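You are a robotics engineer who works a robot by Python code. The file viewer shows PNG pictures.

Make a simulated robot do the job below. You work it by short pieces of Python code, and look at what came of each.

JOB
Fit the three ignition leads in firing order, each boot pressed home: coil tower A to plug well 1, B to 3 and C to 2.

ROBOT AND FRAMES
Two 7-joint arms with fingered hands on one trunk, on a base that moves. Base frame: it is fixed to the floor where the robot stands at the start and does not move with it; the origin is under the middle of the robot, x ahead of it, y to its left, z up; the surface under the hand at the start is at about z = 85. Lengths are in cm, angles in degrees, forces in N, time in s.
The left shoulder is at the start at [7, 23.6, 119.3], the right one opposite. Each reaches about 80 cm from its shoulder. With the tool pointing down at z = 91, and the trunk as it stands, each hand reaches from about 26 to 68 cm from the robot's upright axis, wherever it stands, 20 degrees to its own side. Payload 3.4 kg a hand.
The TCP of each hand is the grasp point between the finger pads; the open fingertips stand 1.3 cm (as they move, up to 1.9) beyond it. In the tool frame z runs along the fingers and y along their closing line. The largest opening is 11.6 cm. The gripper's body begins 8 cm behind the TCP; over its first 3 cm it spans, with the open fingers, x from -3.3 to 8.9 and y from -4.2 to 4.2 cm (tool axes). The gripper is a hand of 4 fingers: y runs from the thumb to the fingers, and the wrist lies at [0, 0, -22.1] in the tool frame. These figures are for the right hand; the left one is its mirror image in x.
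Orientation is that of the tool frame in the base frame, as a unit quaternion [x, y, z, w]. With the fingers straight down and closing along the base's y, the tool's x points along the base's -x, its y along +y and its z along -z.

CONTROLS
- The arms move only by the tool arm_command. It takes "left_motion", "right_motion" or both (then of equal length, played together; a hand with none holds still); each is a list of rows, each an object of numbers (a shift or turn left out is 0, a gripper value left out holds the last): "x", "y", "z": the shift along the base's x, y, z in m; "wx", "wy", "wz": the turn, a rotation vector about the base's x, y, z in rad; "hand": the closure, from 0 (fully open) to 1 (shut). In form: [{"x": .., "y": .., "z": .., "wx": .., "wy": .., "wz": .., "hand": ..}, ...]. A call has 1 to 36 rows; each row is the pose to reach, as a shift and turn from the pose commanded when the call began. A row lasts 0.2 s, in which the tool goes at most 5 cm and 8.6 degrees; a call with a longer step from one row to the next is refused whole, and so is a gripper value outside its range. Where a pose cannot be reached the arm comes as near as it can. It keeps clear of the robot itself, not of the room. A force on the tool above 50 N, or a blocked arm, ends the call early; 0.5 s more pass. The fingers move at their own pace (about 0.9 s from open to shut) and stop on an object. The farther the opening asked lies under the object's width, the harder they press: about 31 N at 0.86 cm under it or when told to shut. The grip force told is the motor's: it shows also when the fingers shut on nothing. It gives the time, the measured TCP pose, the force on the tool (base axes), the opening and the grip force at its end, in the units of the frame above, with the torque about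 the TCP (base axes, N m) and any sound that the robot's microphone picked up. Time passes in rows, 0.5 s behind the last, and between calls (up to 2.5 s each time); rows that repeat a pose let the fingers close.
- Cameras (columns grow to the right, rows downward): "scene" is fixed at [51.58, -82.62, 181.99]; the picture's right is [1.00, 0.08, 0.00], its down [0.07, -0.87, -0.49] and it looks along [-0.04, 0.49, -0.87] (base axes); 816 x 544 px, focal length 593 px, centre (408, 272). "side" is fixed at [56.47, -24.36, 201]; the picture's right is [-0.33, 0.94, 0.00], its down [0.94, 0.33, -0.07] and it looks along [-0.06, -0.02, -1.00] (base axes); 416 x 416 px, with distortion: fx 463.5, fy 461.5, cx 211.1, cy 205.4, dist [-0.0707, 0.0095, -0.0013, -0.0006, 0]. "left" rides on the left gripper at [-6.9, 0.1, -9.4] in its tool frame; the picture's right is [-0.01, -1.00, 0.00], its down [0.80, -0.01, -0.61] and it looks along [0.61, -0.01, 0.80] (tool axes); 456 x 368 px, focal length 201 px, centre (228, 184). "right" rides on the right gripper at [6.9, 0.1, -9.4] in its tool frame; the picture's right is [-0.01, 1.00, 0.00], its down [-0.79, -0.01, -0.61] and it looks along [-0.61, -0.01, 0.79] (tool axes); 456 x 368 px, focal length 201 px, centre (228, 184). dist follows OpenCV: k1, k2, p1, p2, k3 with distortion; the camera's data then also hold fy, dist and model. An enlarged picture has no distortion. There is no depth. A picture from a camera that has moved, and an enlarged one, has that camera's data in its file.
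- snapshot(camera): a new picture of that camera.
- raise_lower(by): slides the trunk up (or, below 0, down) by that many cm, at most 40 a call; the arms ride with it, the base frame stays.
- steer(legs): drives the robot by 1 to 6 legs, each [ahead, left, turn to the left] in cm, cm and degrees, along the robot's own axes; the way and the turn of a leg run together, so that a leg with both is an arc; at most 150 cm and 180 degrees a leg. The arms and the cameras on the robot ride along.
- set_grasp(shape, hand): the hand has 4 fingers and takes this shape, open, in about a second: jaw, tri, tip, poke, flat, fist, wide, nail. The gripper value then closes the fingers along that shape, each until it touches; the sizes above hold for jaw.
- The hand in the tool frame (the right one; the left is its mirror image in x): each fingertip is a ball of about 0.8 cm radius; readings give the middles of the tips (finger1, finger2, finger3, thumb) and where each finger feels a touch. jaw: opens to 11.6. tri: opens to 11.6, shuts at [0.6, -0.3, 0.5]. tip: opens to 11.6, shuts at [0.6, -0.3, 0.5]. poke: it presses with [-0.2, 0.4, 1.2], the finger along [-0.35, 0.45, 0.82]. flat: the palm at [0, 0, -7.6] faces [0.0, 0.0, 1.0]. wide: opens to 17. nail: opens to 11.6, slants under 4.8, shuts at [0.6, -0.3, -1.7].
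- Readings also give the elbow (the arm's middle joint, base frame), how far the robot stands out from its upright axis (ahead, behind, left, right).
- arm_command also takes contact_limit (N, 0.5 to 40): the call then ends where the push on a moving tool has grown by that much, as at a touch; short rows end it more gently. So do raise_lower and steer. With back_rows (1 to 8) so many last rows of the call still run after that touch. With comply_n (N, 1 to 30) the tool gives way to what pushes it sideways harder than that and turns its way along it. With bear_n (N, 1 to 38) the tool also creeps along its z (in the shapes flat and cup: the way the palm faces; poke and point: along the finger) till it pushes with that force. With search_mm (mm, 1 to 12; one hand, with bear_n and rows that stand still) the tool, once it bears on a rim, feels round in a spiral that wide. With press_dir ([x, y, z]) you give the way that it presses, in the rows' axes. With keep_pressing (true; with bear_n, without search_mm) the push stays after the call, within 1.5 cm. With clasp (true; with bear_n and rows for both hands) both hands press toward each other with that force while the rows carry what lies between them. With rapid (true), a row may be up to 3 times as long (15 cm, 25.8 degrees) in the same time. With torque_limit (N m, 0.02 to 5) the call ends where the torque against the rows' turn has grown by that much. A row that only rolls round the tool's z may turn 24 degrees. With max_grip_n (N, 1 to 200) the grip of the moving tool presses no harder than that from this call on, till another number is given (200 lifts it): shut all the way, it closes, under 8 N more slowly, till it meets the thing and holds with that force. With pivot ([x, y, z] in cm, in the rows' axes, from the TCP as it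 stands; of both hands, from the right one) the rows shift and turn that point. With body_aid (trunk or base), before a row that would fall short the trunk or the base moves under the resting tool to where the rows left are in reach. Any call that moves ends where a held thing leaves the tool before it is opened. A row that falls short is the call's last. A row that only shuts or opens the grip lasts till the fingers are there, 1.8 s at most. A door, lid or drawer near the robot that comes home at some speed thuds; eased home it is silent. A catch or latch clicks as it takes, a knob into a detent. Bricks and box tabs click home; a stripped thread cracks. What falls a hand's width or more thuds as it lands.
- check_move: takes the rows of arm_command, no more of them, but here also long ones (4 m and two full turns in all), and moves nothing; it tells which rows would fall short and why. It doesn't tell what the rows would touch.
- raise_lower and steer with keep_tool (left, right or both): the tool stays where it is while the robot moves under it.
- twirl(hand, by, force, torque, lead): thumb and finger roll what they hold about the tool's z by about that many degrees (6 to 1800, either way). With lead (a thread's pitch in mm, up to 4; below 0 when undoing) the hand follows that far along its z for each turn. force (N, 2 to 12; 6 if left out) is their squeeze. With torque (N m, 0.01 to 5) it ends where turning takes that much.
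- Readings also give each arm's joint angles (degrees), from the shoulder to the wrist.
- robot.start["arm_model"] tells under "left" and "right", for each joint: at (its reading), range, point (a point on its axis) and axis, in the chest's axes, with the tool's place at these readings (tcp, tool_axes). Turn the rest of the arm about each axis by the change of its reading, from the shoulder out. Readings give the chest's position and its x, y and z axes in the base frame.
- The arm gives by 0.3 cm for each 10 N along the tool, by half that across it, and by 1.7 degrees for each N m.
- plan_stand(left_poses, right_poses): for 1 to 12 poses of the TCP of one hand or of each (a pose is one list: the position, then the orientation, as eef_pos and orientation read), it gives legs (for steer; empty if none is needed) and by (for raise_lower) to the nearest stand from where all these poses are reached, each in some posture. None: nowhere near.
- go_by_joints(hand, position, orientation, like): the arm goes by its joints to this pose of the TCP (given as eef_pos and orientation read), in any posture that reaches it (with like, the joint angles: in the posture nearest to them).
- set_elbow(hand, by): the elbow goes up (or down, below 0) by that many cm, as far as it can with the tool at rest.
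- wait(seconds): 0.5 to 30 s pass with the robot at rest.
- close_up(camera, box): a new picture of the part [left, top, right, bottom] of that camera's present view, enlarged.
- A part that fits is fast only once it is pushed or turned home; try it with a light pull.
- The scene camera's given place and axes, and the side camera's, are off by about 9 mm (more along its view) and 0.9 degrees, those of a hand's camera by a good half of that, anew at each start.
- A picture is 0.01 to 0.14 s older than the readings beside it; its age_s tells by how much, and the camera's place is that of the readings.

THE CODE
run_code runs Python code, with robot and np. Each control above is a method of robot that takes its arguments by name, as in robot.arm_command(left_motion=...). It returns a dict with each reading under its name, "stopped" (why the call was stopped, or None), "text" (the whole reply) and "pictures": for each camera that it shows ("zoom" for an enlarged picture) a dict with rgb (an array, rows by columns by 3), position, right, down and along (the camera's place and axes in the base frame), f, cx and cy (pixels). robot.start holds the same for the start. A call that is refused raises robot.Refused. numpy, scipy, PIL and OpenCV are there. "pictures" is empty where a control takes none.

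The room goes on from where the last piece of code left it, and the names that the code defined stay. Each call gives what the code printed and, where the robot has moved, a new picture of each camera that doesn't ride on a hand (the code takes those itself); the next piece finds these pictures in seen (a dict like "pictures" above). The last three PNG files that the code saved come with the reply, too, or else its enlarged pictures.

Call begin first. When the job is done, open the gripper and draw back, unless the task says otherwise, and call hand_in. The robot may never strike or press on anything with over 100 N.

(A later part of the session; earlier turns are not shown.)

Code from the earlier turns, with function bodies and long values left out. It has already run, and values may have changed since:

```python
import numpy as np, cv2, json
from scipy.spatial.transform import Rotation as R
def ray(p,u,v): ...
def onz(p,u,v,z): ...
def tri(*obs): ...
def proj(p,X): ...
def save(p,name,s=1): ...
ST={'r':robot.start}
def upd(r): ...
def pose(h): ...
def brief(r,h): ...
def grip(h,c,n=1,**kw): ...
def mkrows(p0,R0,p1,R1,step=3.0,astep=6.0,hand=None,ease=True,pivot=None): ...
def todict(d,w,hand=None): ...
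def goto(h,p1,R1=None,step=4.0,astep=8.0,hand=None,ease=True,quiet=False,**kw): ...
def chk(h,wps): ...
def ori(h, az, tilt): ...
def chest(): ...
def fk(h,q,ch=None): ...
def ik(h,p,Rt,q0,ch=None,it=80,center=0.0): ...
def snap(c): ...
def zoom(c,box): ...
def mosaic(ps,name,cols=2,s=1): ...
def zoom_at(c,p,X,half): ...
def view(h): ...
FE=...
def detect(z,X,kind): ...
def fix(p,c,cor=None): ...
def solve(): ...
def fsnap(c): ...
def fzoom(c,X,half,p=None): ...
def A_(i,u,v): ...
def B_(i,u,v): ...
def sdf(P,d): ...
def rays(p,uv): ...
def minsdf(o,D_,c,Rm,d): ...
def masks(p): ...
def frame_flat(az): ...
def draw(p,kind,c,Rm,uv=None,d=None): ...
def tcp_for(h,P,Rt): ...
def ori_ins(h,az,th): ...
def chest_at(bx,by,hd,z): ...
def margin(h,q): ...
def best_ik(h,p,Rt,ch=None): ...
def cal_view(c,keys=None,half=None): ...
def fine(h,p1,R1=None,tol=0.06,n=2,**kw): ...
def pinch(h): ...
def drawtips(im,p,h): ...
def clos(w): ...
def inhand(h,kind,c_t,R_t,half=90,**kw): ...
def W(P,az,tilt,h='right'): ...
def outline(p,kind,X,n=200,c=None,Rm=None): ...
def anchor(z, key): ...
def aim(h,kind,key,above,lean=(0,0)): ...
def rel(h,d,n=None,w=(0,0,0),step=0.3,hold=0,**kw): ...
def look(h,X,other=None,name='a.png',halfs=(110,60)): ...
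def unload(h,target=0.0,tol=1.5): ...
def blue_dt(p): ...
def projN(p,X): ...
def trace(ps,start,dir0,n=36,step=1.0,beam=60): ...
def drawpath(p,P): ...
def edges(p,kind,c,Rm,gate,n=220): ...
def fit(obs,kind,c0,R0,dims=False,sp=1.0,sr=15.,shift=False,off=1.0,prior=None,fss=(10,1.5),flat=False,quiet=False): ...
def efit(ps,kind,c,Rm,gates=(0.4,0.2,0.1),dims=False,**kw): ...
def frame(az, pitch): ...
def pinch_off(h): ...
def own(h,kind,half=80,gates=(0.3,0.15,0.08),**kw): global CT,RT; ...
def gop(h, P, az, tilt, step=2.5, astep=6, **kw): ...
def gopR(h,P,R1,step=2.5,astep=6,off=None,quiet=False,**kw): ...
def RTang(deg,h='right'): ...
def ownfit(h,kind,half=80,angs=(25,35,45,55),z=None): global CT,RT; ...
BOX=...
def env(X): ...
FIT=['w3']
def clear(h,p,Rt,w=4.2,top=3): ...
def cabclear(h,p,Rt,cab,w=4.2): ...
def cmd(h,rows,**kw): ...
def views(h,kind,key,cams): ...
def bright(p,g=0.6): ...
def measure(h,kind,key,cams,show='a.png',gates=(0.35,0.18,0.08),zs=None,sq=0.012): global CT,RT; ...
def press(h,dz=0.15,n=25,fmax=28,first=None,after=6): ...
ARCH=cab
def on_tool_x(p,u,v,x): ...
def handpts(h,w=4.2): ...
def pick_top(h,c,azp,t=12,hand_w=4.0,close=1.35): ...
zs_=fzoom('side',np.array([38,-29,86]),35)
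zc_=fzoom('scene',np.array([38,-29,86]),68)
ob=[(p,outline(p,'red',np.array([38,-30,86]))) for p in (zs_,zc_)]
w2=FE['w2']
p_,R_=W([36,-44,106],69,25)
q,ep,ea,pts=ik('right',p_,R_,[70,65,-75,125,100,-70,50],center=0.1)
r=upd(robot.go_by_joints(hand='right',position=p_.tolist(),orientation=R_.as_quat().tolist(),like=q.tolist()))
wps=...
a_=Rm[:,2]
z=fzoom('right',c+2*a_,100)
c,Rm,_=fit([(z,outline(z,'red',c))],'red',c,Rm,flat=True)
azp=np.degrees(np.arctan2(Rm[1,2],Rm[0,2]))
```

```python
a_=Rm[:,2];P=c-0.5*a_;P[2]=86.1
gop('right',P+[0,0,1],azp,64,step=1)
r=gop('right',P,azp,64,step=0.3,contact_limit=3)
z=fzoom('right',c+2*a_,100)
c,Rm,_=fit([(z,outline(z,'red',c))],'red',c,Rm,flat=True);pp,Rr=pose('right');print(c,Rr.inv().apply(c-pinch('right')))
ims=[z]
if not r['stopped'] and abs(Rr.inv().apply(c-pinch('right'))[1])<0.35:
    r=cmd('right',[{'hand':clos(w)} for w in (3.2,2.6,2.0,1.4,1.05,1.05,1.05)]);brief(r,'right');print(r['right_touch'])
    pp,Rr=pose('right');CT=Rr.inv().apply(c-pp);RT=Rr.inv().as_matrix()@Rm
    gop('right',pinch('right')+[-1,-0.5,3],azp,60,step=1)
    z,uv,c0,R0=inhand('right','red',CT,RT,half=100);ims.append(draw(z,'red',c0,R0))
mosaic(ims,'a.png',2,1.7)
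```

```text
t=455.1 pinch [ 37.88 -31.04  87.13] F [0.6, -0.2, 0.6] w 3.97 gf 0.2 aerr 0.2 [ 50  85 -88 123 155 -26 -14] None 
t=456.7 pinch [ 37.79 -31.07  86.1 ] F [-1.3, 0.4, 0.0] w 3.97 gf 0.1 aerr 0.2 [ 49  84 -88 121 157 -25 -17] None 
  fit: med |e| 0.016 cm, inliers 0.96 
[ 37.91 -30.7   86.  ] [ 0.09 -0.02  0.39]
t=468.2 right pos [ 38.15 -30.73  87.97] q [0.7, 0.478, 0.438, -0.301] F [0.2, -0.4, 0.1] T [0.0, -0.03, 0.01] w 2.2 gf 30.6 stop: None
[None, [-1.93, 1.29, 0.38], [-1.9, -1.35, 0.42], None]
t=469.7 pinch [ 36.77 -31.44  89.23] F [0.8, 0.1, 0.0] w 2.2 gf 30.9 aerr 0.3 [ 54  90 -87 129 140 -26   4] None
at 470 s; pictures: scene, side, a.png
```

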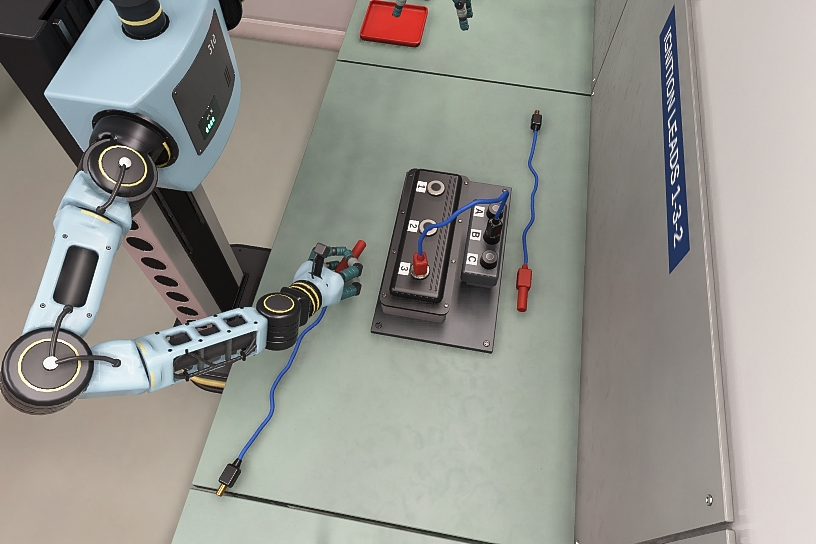

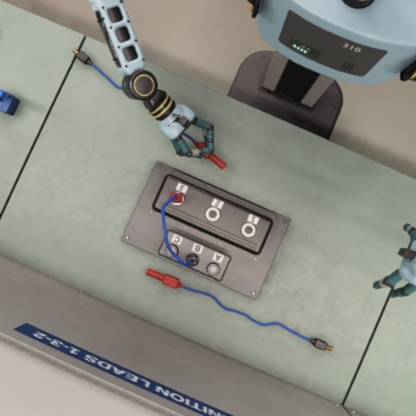

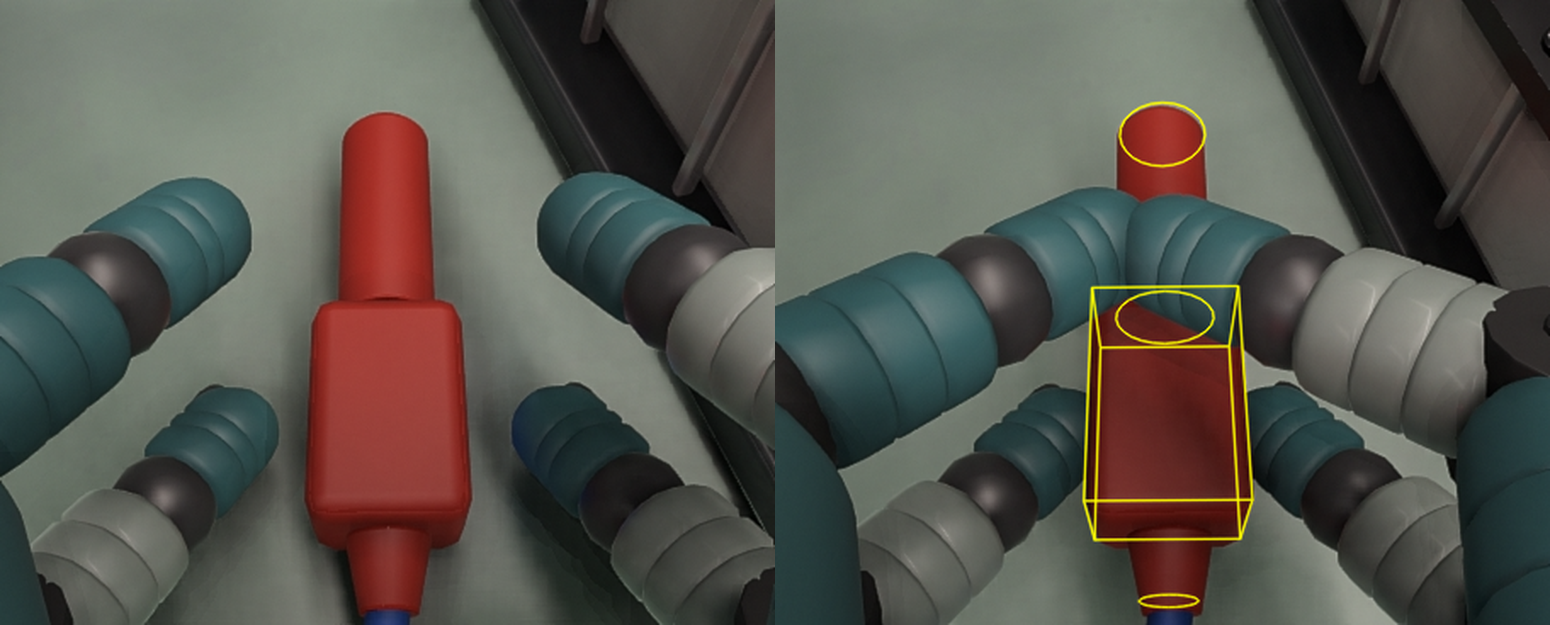

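```python
gop('right',[36.5,-32,96],88,35)
gop('right',[39,-30,102],125,0)
gop('right',[43.5,-27,104],160,-26)
goto('left',[54,0,106],ori('left',75,-10))
goto('left',[56,-7,101],ori('left',75,-25))
gop('right',w2+[0,0,8.8],160,-28)
c,Rm,tip=measure('right','red','w2',['right','left'],gates=(0.9,0.3,0.1))
```

```text
t=474.0 pinch [ 36.51 -32.17  96.  ] F [-0.2, -0.9, -0.8] w 2.2 gf 30.7 aerr 0.2 [ 73  79 -77 130 110 -64  42] None 
t=477.6 pinch [ 39.05 -29.92 101.96] F [0.0, 0.5, -0.8] w 2.2 gf 31.2 aerr 0.2 [  91   47  -78  124   97 -100   39] None 
t=480.3 pinch [ 43.46 -27.09 103.89] F [-0.1, -1.3, -0.2] w 2.2 gf 31.5 aerr 0.2 [  96   39  -84  131   75 -102   16] None 
t=482.3 left pos [ 53.97  -0.15 106.07] q [-0.608, 0.789, -0.051, -0.069] F [0.4, -0.2, -1.2] T [0.01, -0.01, -0.01] w 11.59 gf 0.0 stop: None
   err [-0.03 -0.15  0.07] 0.3 deg joints [108.4, 41.5, -98.2, 87.8, -68.4, 88.9, 35.2]
t=483.7 left pos [ 56.07  -7.11 100.92] q [-0.591, 0.777, -0.131, -0.172] F [0.8, -1.0, 0.1] T [0.01, 0.01, -0.02] w 11.59 gf 0.1 stop: None
   err [ 0.07 -0.11 -0.08] 0.5 deg joints [96.6, 35.2, -94.7, 78.3, -63.0, 77.3, 28.9]
t=485.5 pinch [ 51.43 -24.4  103.43] F [-0.6, 0.2, -1.1] w 2.2 gf 30.9 aerr 0.3 [ 96  29 -88 113  69 -97   7] None 
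   right anchor None
   left anchor [ 0.1  -0.06  0.07]
  fit: med |e| 0.018 cm, inliers 0.93 
  tip-hole [-0.69  0.45  2.2 ] axis [-0.12  0.05 -0.99] tilt 7.2 CT [-1.91  0.01  0.71] axis in tool [0.58 0.01 0.82]
at 486 s; pictures: scene, side, a.png
```

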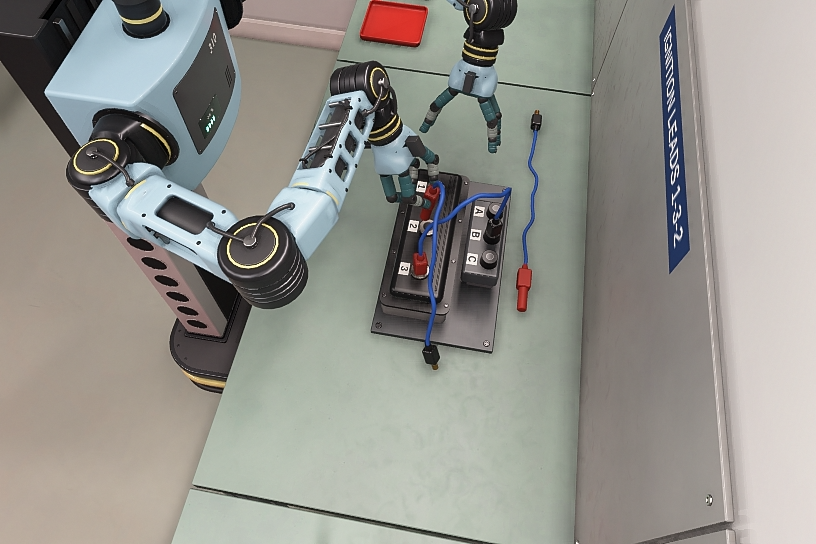

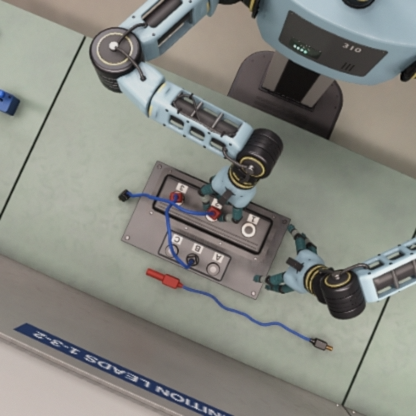

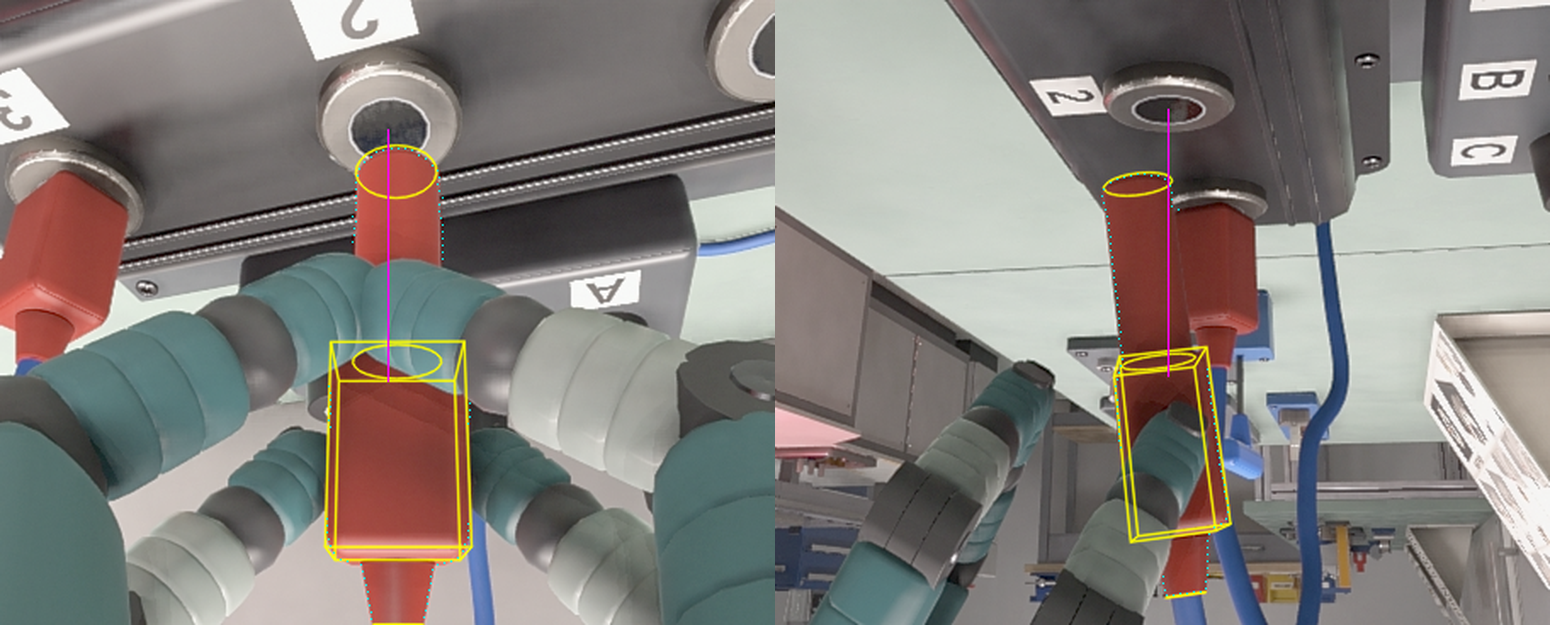

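```python
r=goto('right',*aim('right','red','w2',0.7),step=1.2,astep=4)
c,Rm,tip=measure('right','red','w2',['right','left'],gates=(0.4,0.2,0.1))
```

```text
t=489.0 right pos [ 49.86 -23.65 101.23] q [0.166, 0.938, -0.053, 0.299] F [0.6, 0.2, -0.3] T [0.05, -0.03, 0.0] w 2.2 gf 30.4 stop: None
   err [0.13 0.07 0.03] 0.6 deg joints [95.4, 28.9, -92.4, 117.5, 59.8, -96.8, 13.0]
   right anchor None
   left anchor None
  fit: med |e| 0.018 cm, inliers 0.97 
  tip-hole [-0.04  0.09  0.59] axis [-0.    0.01 -1.  ] tilt 0.6 CT [-1.72 -0.08  0.76] axis in tool [0.58 0.01 0.81]
at 489 s; pictures: scene, side, a.png
```

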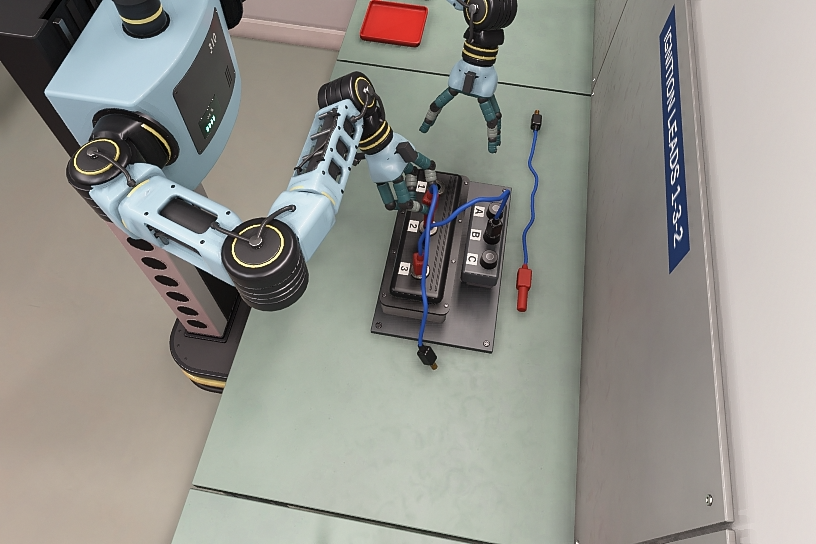

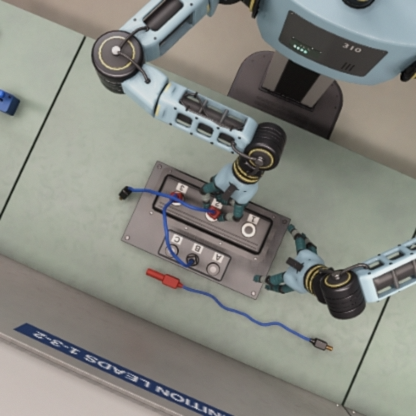

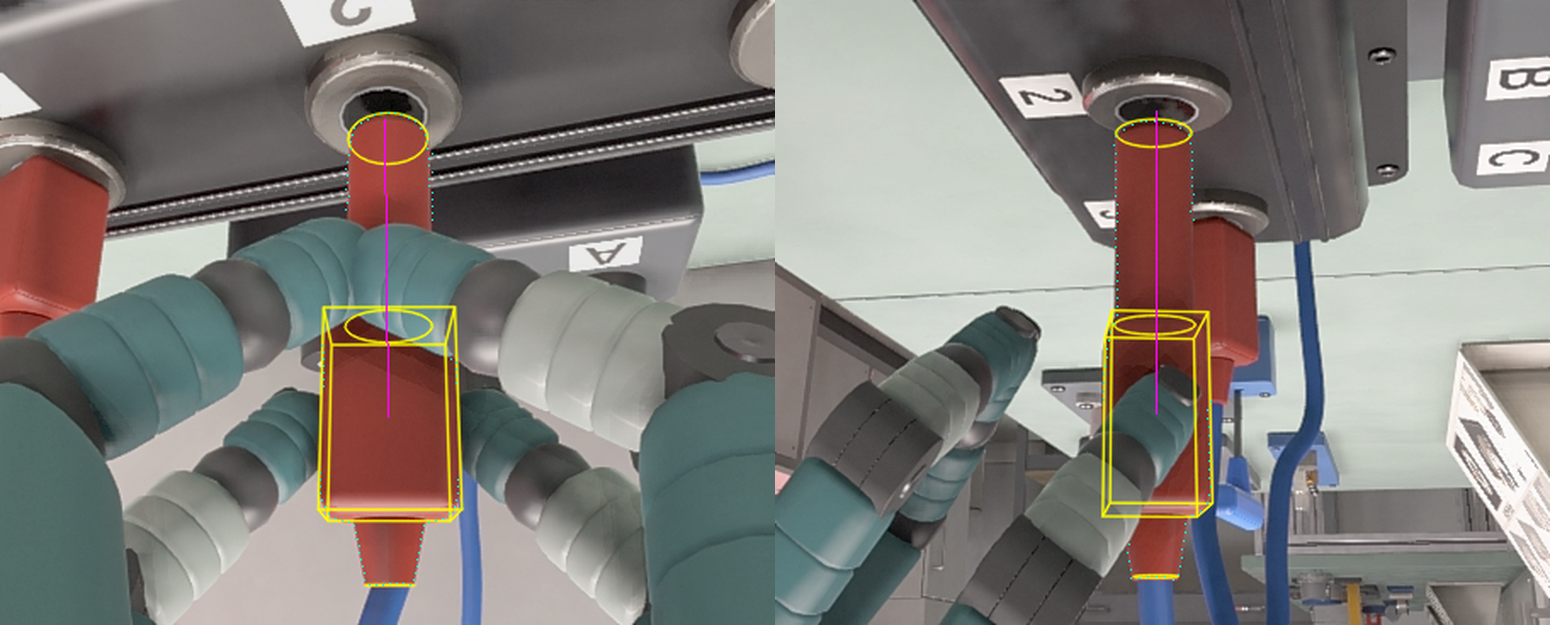

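```python
rel('right',[0.03,-0.1,0],n=1)
r=rel('right',[0,0,-2.0],step=0.2,hold=3,contact_limit=4)
print(pinch('right'))
ims=[bright(fzoom('left',w2+[0,0,2.5],45))]
if not r['stopped']:
    for i in range(12):
        r=press('right',dz=0.3,n=1)
        if r['stopped'] or r['right_mean force'][2]>26 or pinch('right')[2]<97.75:break
ims.append(bright(fzoom('left',w2+[0,0,2.5],45)))
mosaic(ims,'a.png',2,1.7)
```

```text
t=492.0 right pos [ 49.92 -23.68 101.15] q [0.164, 0.938, -0.057, 0.3] F [0.3, 0.0, -0.5] T [0.06, 0.04, -0.02] w 2.2 gf 31.1 stop: None
t=494.9 right pos [ 49.97 -23.74  99.34] q [0.164, 0.939, -0.057, 0.298] F [-0.1, -0.2, -0.9] T [0.07, 0.02, -0.04] w 2.2 gf 31.2 stop: None
      right_mean force: [-0.09, 0.44, -0.09]
[ 51.58 -24.55 100.1 ]
  pinch [ 51.53 -24.52  99.78] F [-0.37, 0.12, 0.15] T [0.06, -0.02, 0.01] w 2.2 
  pinch [ 51.53 -24.45  99.66] F [-0.31, -0.32, 3.01] T [0.02, -0.05, 0.03] w 2.2 
  pinch [ 51.53 -24.5   99.3 ] F [-0.87, -0.52, 4.89] T [-0.02, -0.03, 0.0] w 2.21 
  pinch [ 51.5  -24.41  99.07] F [-0.56, -0.29, 4.37] T [0.01, -0.09, 0.0] w 2.2 
  pinch [ 51.5  -24.33  98.92] F [-0.26, -0.31, 7.73] T [-0.02, -0.12, -0.01] w 2.21 
  pinch [ 51.52 -24.39  98.68] F [-0.17, -0.3, 11.85] T [-0.03, -0.2, -0.01] w 2.21 
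  pinch [ 51.52 -24.44  98.61] F [-0.65, -0.28, 16.54] T [-0.09, -0.25, 0.04] w 2.21 
  pinch [ 51.37 -24.44  98.12] F [-0.56, -0.26, 13.24] T [-0.06, -0.2, -0.02] w 2.21 
  pinch [ 51.45 -24.51  97.91] F [-0.38, -0.51, 13.73] T [-0.06, -0.19, 0.01] w 2.21 
  pinch [ 51.4  -24.44  97.58] F [-0.61, -0.83, 13.04] T [-0.07, -0.24, -0.03] w 2.21
at 507 s; pictures: scene, side, a.png
```

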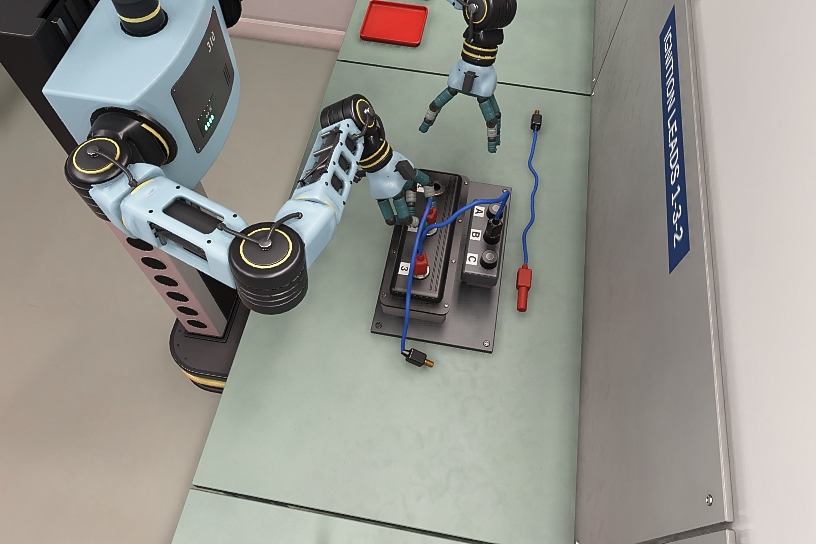

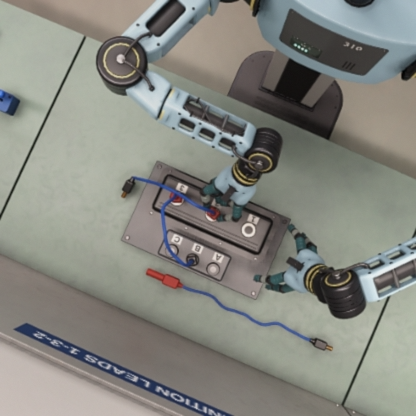

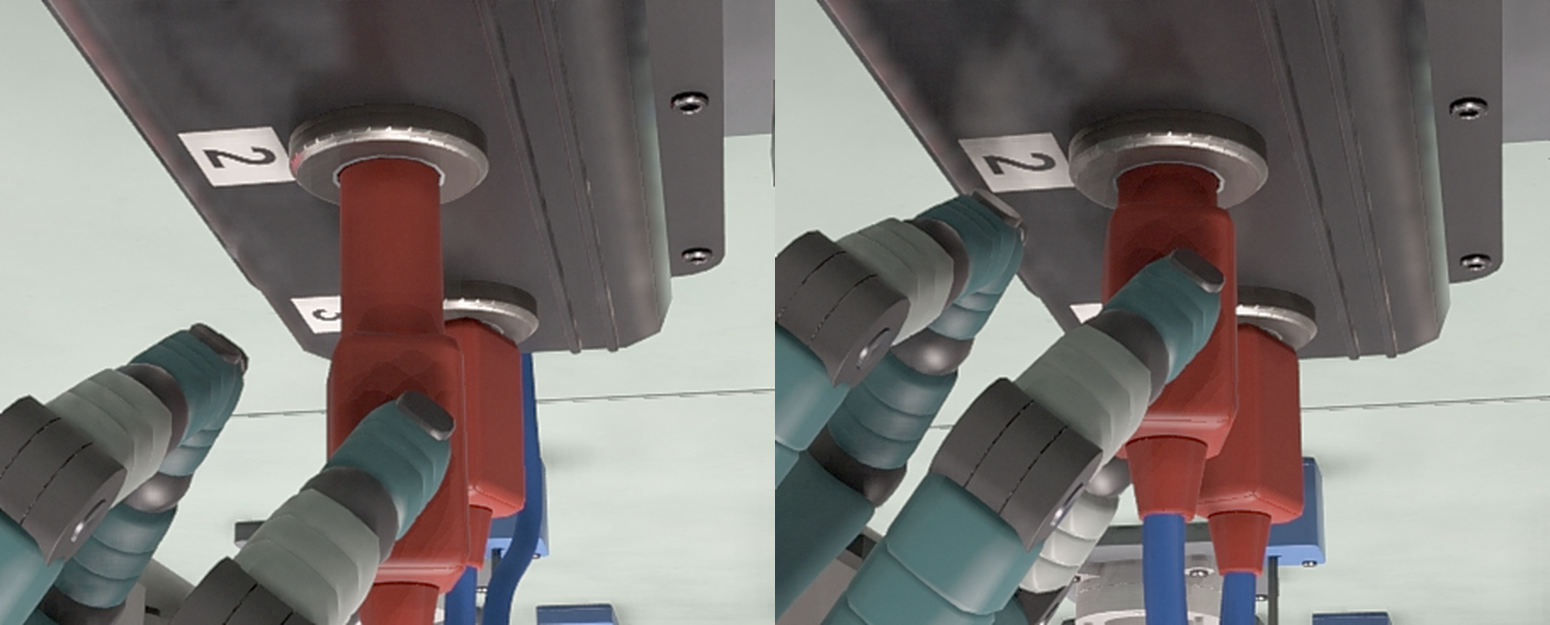

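```python
unload('right')
r=cmd('right',[{'hand':clos(1.05)}]*3,max_grip_n=2);brief(r,'right')
p0,R0=pose('right');P=pinch('right')
r=gopR('right',P,R0*R.from_euler('y',14,degrees=True),astep=3);print(r['right_ft_torque'])
r=cmd('right',[{'hand':clos(1.05)}]*3,max_grip_n=200);brief(r,'right');print(r['right_touch'])
r=press('right',dz=0.22,first=0.5,fmax=27,after=5)
mosaic([bright(fzoom('right',w2+[0,0,2],100)),bright(fzoom('left',w2+[0,0,2.5],45))],'a.png',2,1.7)
```

```text
pinch [ 51.43 -24.46  97.55] F [-1.42, 0.1, 2.66] []
  pinch [ 51.43 -24.49  97.57] F [-1.19, 1.56, -0.57] []
t=512.8 right pos [ 49.87 -23.63  96.98] q [0.164, 0.938, -0.057, 0.3] F [-0.2, 0.8, 0.5] T [0.05, 0.0, -0.01] w 2.76 gf 2.5 stop: None
t=514.8 pinch [ 51.5  -24.57  97.7 ] F [-0.2, -0.1, 0.1] w 2.69 gf 2.1 aerr 0.1 [ 91  30 -91 109  69 -92   6] None 
[-0.02, 0.03, -0.03]
t=515.7 right pos [ 49.79 -23.71  97.35] q [0.17, 0.968, -0.036, 0.183] F [-0.1, 0.3, -0.4] T [0.02, -0.01, -0.01] w 2.06 gf 31.4 stop: None
[None, [-1.96, 1.26, 0.39], [-1.93, -1.28, 0.44], None]
  pinch [ 51.53 -24.54  97.52] F [-0.04, -0.47, 7.25] T [-0.05, -0.11, 0.01] w 2.09 
  pinch [ 51.52 -24.52  97.48] F [-0.18, -1.26, 12.08] T [-0.13, -0.2, -0.05] w 2.1 
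  pinch [ 51.6  -24.39  97.23] F [-0.8, -1.15, 13.52] T [-0.1, -0.24, -0.04] w 2.1 
  pinch [ 51.59 -24.57  97.1 ] F [-0.11, -0.64, 13.22] T [-0.06, -0.21, -0.01] w 2.1 
  pinch [ 51.49 -24.45  97.02] F [0.13, -0.71, 13.3] T [-0.11, -0.22, -0.01] w 2.1 
  pinch [ 51.57 -24.46  96.78] F [-0.02, -0.2, 14.5] T [-0.06, -0.24, 0.0] w 2.1 ['heard: snap']
  pinch [ 51.58 -24.42  96.75] F [0.62, -1.36, 18.2] T [-0.18, -0.3, 0.0] w 2.1 
  pinch [ 51.56 -24.48  96.65] F [2.84, -0.66, 23.39] T [-0.13, -0.39, 0.0] w 2.11 
  pinch [ 51.57 -24.48  96.61] F [1.23, -0.67, 25.89] T [-0.17, -0.43, -0.03] w 2.11 
  pinch [ 51.59 -24.58  96.62] F [3.59, -1.63, 30.31] T [-0.23, -0.47, 0.01] w 2.16
at 528 s; pictures: scene, side, a.png
```

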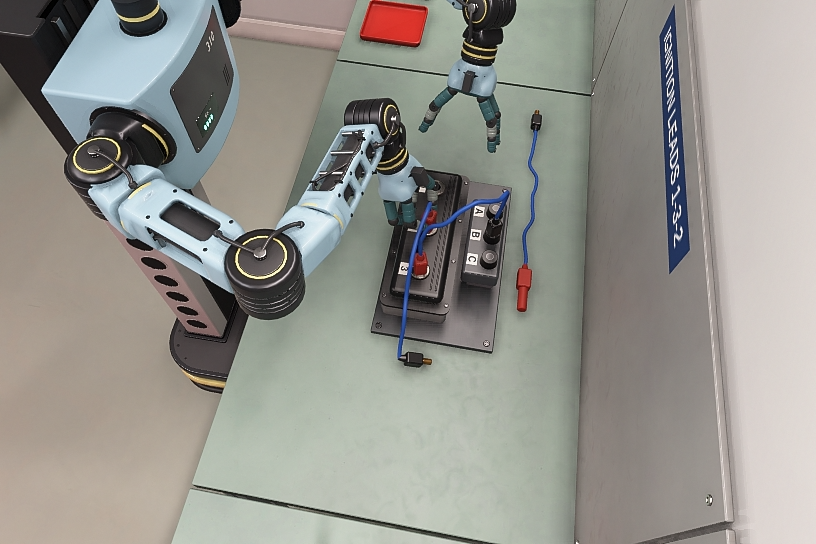

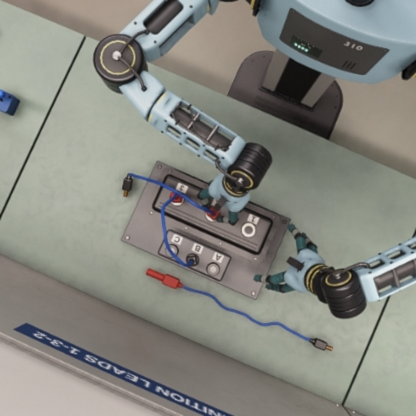

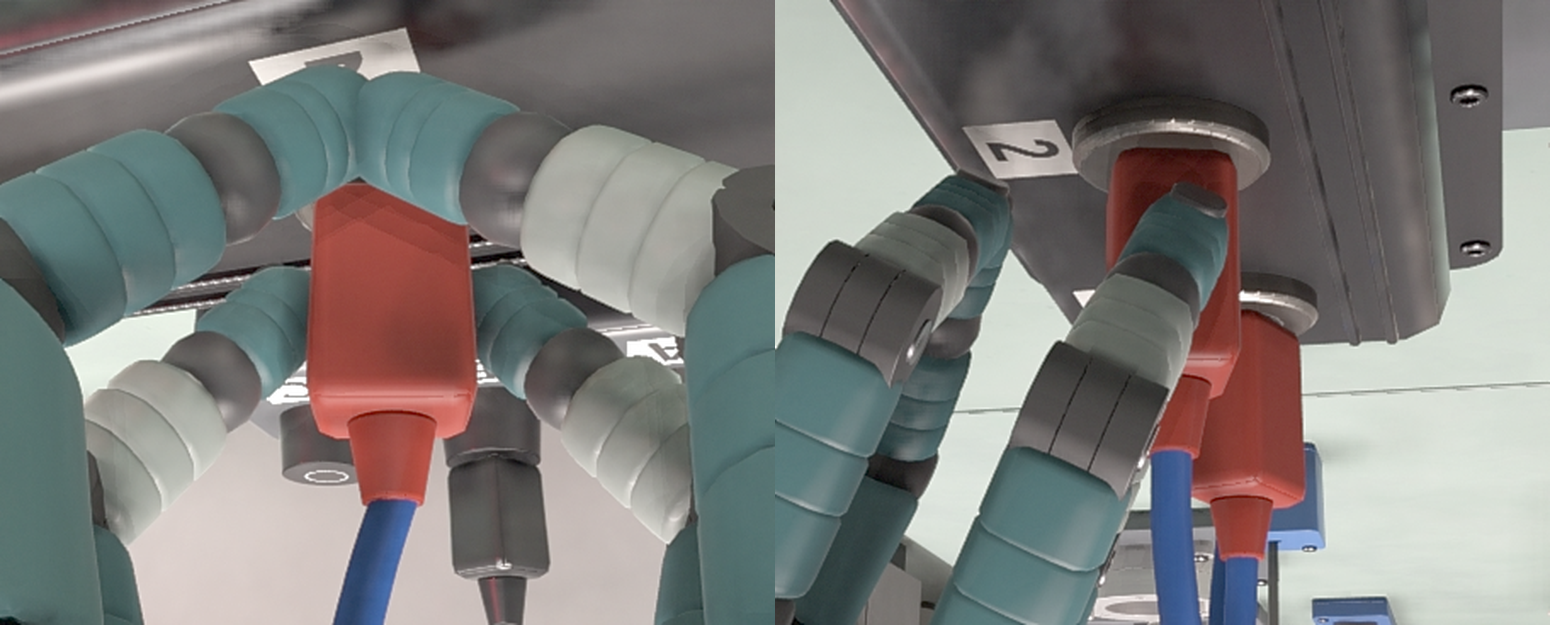

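```python
unload('right');unload('right',-5);unload('right',0)
r=grip('right',clos(4.0),3);brief(r,'right');print(r.get('right_touch'))
rel('right',[-1.5,0.6,1.0],step=0.5)
rel('right',[-4,2,3],step=1.2)
gop('right',[40,-20,106],160,-15)
FIT.append('w2')
goto('left',[54,4,108],ori('left',75,-10))
X=np.array([54,-35,98]);a=fzoom('scene',X,150);b=fzoom('side',X,80)
cab,cst=trace([a,b],FE['w2']+[0,0,5.1],[0,0,1],n=37);print(cst);print(cab[::3].round(1))
cab2,cst=trace([a,b],FE['B']+[0,0,4.3],[0,0,1],n=37);print(cst);print(cab2[::3].round(1))
mosaic([drawpath(a,np.r_[cab,cab2]),drawpath(b,np.r_[cab,cab2])],'a.png',2,1.2)
```

```text
pinch [ 51.55 -24.36  96.61] F [2.53, -1.59, 16.69] []
  pinch [ 51.53 -24.42  96.61] F [0.02, -0.62, 4.38] []
  pinch [ 51.53 -24.44  96.63] F [-0.5, 1.05, 0.93] []
  pinch [ 51.51 -24.55  96.78] F [-1.8, 0.99, -6.28] []
  pinch [ 51.52 -24.55  96.76] F [-1.88, 0.88, -3.58] []
  pinch [ 51.47 -24.45  96.77] F [-0.57, -0.21, 2.74] []
  pinch [ 51.45 -24.44  96.77] F [1.54, -0.63, 2.46] []
  pinch [ 51.46 -24.45  96.8 ] F [-0.17, 1.41, -0.11] []
t=540.7 right pos [ 49.9  -23.72  96.48] q [0.17, 0.968, -0.036, 0.183] F [-0.2, -1.1, 0.8] T [0.04, -0.02, 0.01] w 3.95 gf 0.0 stop: None
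None
t=542.0 right pos [ 48.3  -23.11  97.56] q [0.17, 0.968, -0.036, 0.183] F [0.1, -0.3, -0.5] T [-0.01, 0.02, -0.01] w 3.95 gf 0.2 stop: None
t=543.4 right pos [ 44.34 -21.06 100.5 ] q [0.17, 0.968, -0.036, 0.183] F [0.0, 0.6, -0.7] T [-0.02, -0.02, 0.04] w 3.95 gf 0.1 stop: None
t=545.0 pinch [ 39.99 -20.06 106.03] F [0.2, 0.4, 0.1] w 3.95 gf 0.0 aerr 0.3 [103  26 -84 122  92 -99  22] None 
t=546.6 left pos [ 54.1    4.01 107.96] q [-0.607, 0.789, -0.057, -0.069] F [-0.5, 0.6, 0.1] T [0.0, -0.03, 0.02] w 11.59 gf 0.0 stop: None
   err [ 0.1   0.01 -0.04] 0.5 deg joints [109.1, 46.9, -96.7, 87.9, -68.6, 92.2, 31.0]
7.564564986830041
[[ 51.6 -24.4  99.7]
 [ 51.5 -25.7 102.4]
 [ 51.5 -27.3 104.9]
 [ 51.4 -28.9 107.5]
 [ 51.2 -30.6 109.9]
 [ 51.4 -32.4 112.3]
 [ 51.  -34.  114.6]
 [ 50.5 -36.8 115.3]
 [ 50.5 -39.8 115.1]
 [ 50.4 -42.3 113.8]
 [ 49.9 -42.  110.9]
 [ 49.8 -41.  108.1]
 [ 49.6 -39.5 105.4]]
1.5305114531764001
[[ 63.1 -25.3 100.5]
 [ 63.3 -25.4 103.5]
 [ 63.5 -25.7 106.5]
 [ 63.5 -26.5 109.3]
 [ 62.6 -28.5 111.3]
 [ 60.9 -30.6 112.4]
 [ 58.4 -31.9 113.3]
 [ 55.8 -33.4 113.1]
 [ 54.3 -34.2 110.7]
 [ 52.7 -33.4 108.3]
 [ 51.2 -33.  105.8]
 [ 50.2 -33.2 103. ]
 [ 49.7 -33.5 100.1]]
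at 547 s; pictures: scene, side, a.png
```

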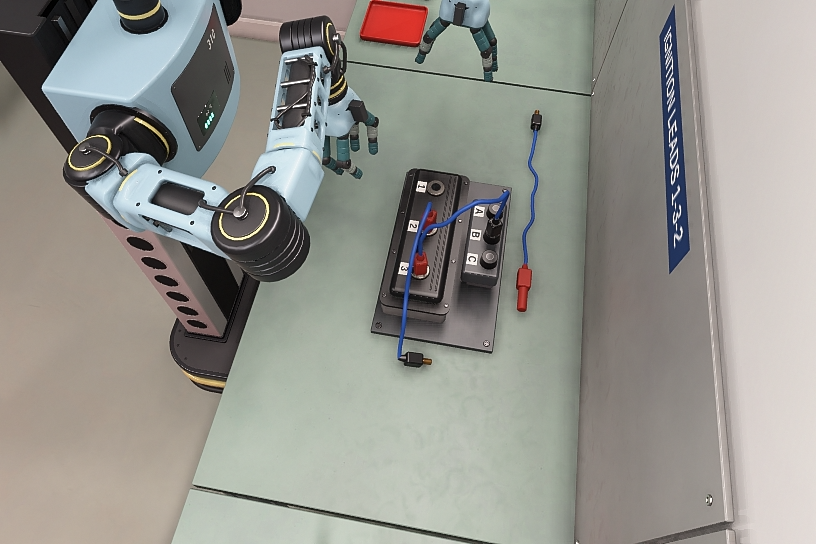

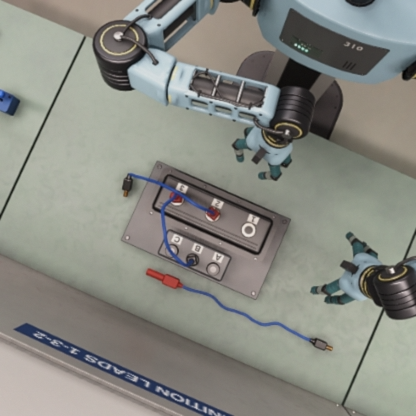

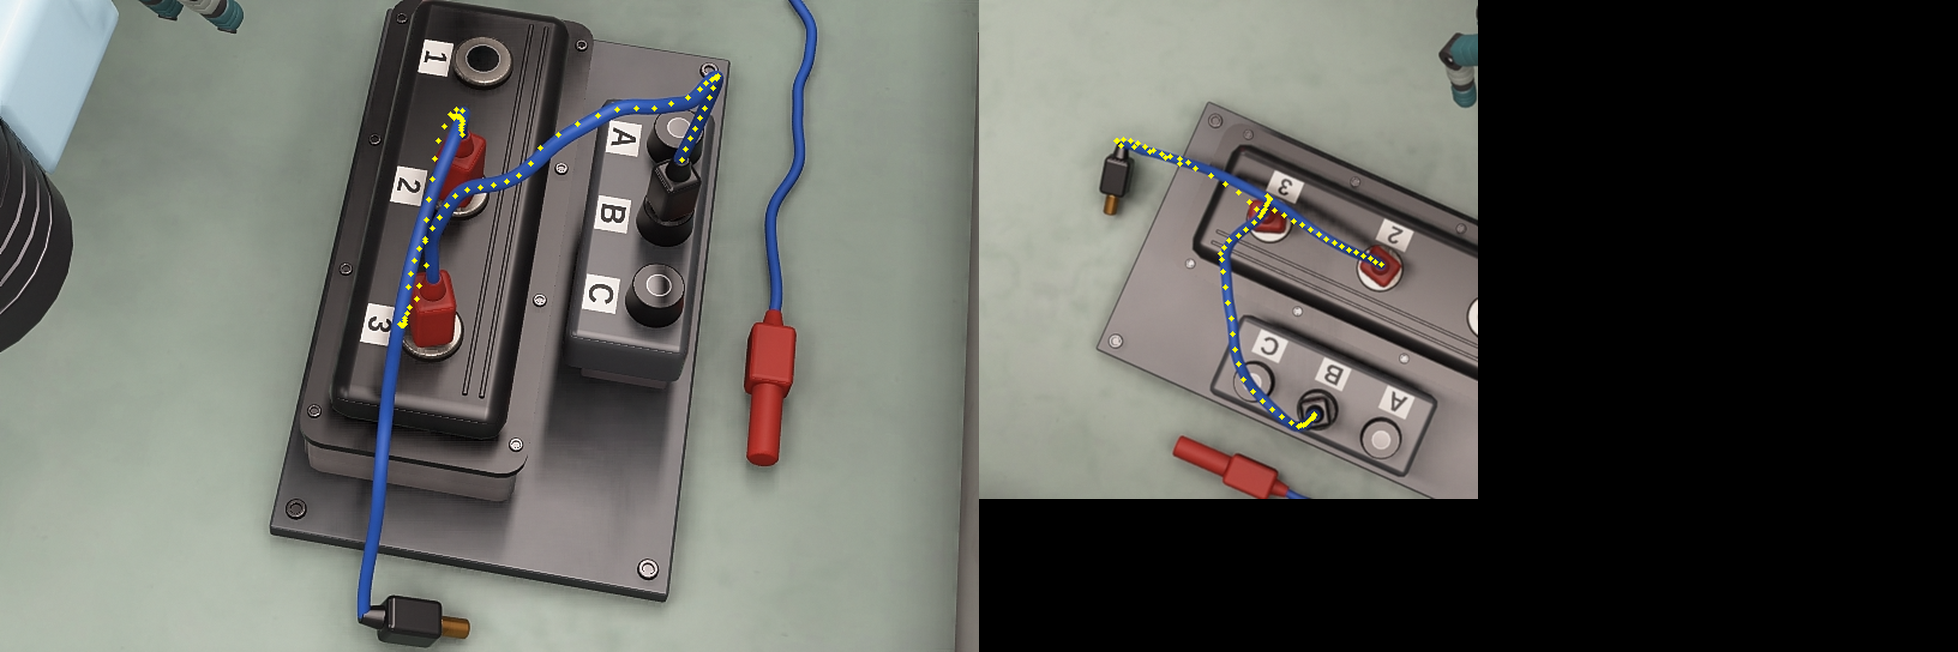

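```python
gop('right',[36,-40,110],100,0)
p_,R_=W([38,-52,110],0,0)
q,ep,ea,pts=ik('right',p_,R_,[90,80,-70,115,-80,105,-60],center=0.1);print(q,ep)
r=upd(robot.go_by_joints(hand='right',position=p_.tolist(),orientation=R_.as_quat().tolist(),like=q.tolist()));brief(r,'right');print(r['right_joint angles'])
r=upd(robot.steer(legs=[[7,-5,0]],contact_limit=10));print(r['stopped'],r['robot x, y, heading'],r['right_eef_pos'],r['left_eef_pos'])
print(tri((a,412/1.2,620/1.2),(b,(1116-979)/1.2,172/1.2)),tri((a,468/1.2,628/1.2),(b,(1110-979)/1.2,212/1.2)),tri((a,364/1.2,613/1.2),(b,(1122-979)/1.2,143/1.2)))
gop('right',[54,-56,100],0,0)
gop('right',[55,-49,94],0,0)
X=np.array([51.3,-46,86.3]);z1_=fzoom('right',X,55)
mosaic([draw(z1_,'blk',X,frame(0,10)),fsnap('right')],'a.png',2,1.7)
```

```text
t=550.3 pinch [ 35.92 -39.86 109.98] F [-0.4, -0.1, -1.0] w 3.95 gf 0.0 aerr 0.5 [ 103   66  -76  126  110 -107   50] None 
[108.67  78.24 -86.68 108.21 -79.14 109.13 -62.03] 1.5888218580782548e-14
t=556.2 right pos [ 39.95 -52.23 110.31] q [1.0, -0.001, 0.0, -0.002] F [0.3, 0.0, -0.4] T [-0.02, 0.02, -0.04] w 3.95 gf 0.0 stop: None
[103.5, 78.3, -80.7, 109.0, -79.5, 110.0, -61.0]
None [8.42, -18.18, -4.3] [46.52, -57.6, 110.49] [60.69, -1.54, 108.01]
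(array([ 51.1 , -46.95,  87.18]), [0.19, 0.19]) (array([ 54.19, -46.58,  85.81]), [0.12, 0.12]) (array([ 48.68, -47.13,  87.95]), [0.07, 0.07])
t=561.0 pinch [ 54.07 -55.99 100.  ] F [-0.7, -0.6, -0.5] w 3.95 gf 0.0 aerr 0.3 [ 92  64 -86  92 -89  95 -65] None 
t=562.7 pinch [ 55.16 -49.02  93.95] F [0.1, -0.1, -0.4] w 3.95 gf 0.0 aerr 0.5 [ 87  56 -91  95 -92  87 -55] None
at 563 s; pictures: scene, side, a.png
```

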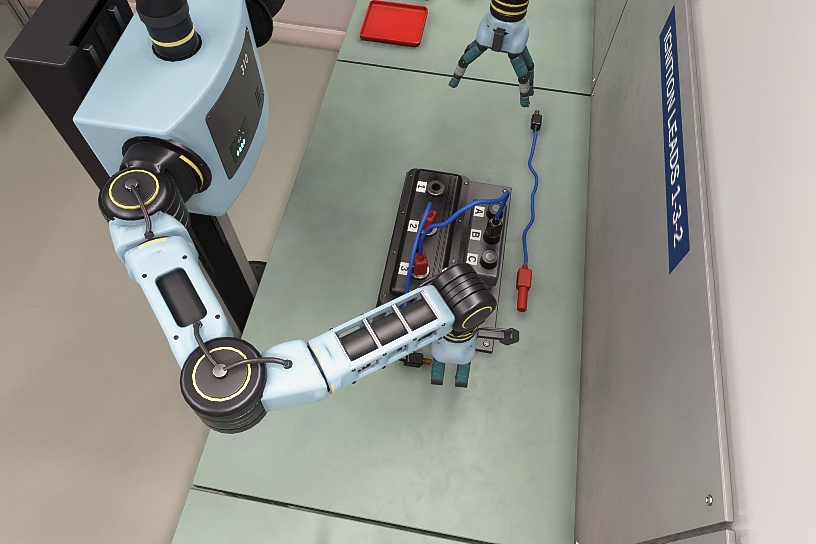

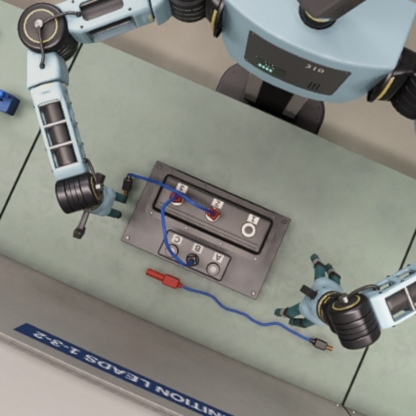

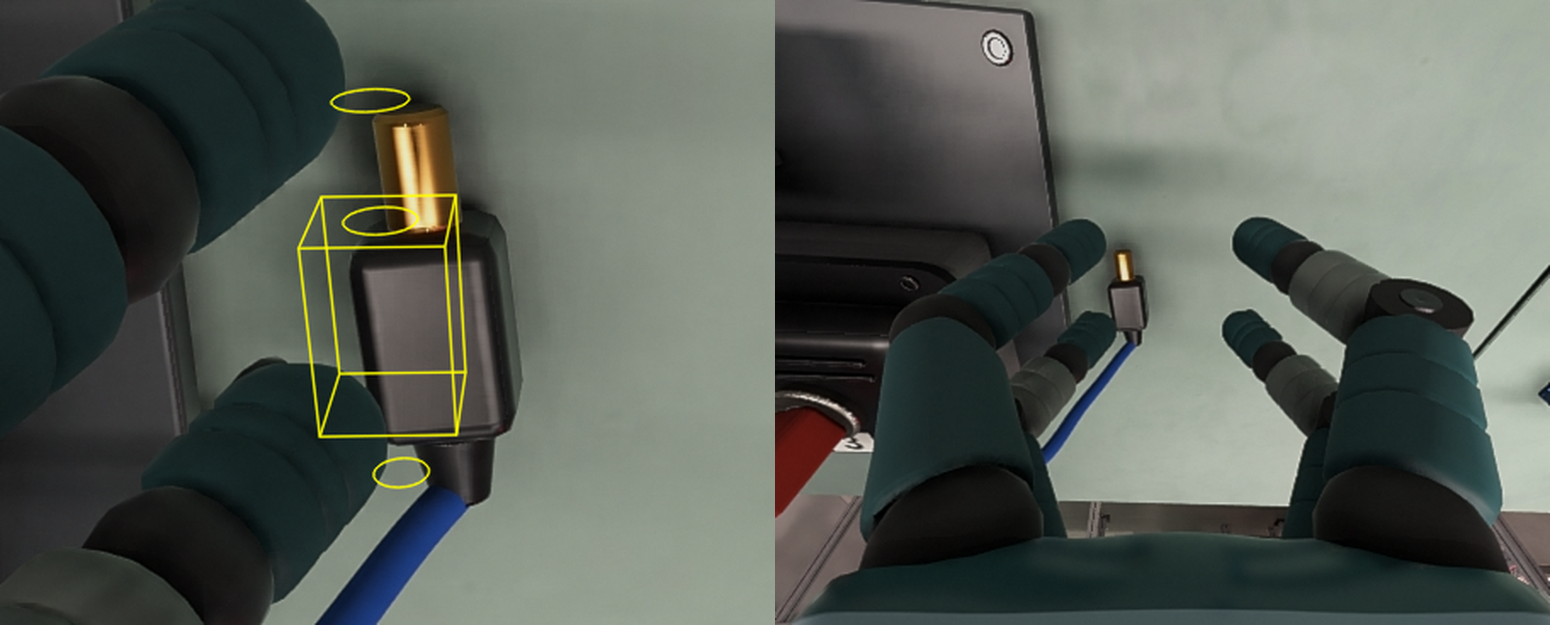

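```python
zs_=fzoom('side',np.array([51.3,-46.8,86.6]),35)
c,Rm,d,ob=efit([z1_,zs_,a],'blk',np.array([51.15,-46.8,86.75]),frame(4,21),gates=(0.3,0.18,0.08),shift=True);azp=np.degrees(np.arctan2(Rm[1,2],Rm[0,2]));print(c,azp,Rm[:,2],Rm[:,0])
print(clear('right',*W(c,azp,4),4.0))
for az in (15,25,35):
    wps=[W(c,azp,4),W([55,-51,88],az,20),W([55,-51,86],az,45),W([55,-51,86],az,66),W([56,-50,94],az-10,35),W([58,-46,101],-60,0),W([62,-38,103],-95,-28),W([62.6,-30.5,101],-95,-28),W([62.6,-30.5,97.7],-95,-28)]
    print(az,chk('right',wps)['text'].split('\n')[0])
    q=ST['r']['right_joint angles']
    for p_,R_ in wps[:2]+[W([55,-51,86],az,t) for t in (30,40,50,56,62,66)]:
        q,ep,ea,pts=ik('right',p_,R_,q)
    print('   ',q.round(),round(ep,2),round(ea,2),pts[3],pts[5])
mosaic([draw(p,'blk',c,Rm,uv) for p,uv in ob[:2]],'a.png',2,1.6)
```

```text
fit: med |e| 0.022 cm, inliers 0.99 [0.   0.   0.03 0.02 0.01 0.01]
[ 50.82 -46.72  85.9 ] 5.240510499961119 [ 0.95  0.09 -0.3 ] [-0.05  0.99  0.14]
[(-0.1, 'plate', 'tip'), (0.0, 'table', 'tip'), (0.7, 'cover', 'kn')]
15 every row is in reach
    [ -30.   60.   -1.  119. -163.   12.  -54.] 0.0 0.0 [  8.21 -65.31 106.  ] [ 35.9  -56.34  96.92]
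25 every row is in reach
    [ -26.   75.   -9.  113. -163.   -2.  -47.] 0.0 0.0 [ 11.51 -68.06 111.13] [ 37.12 -59.58  96.92]
35 every row is in reach
    [ -22.   68.   -5.  106.  -46.   20. -171.] 0.0 0.0 [ 10.97 -66.99 108.36] [ 38.88 -62.56  96.91]
at 563 s; pictures: scene, side, a.png
```

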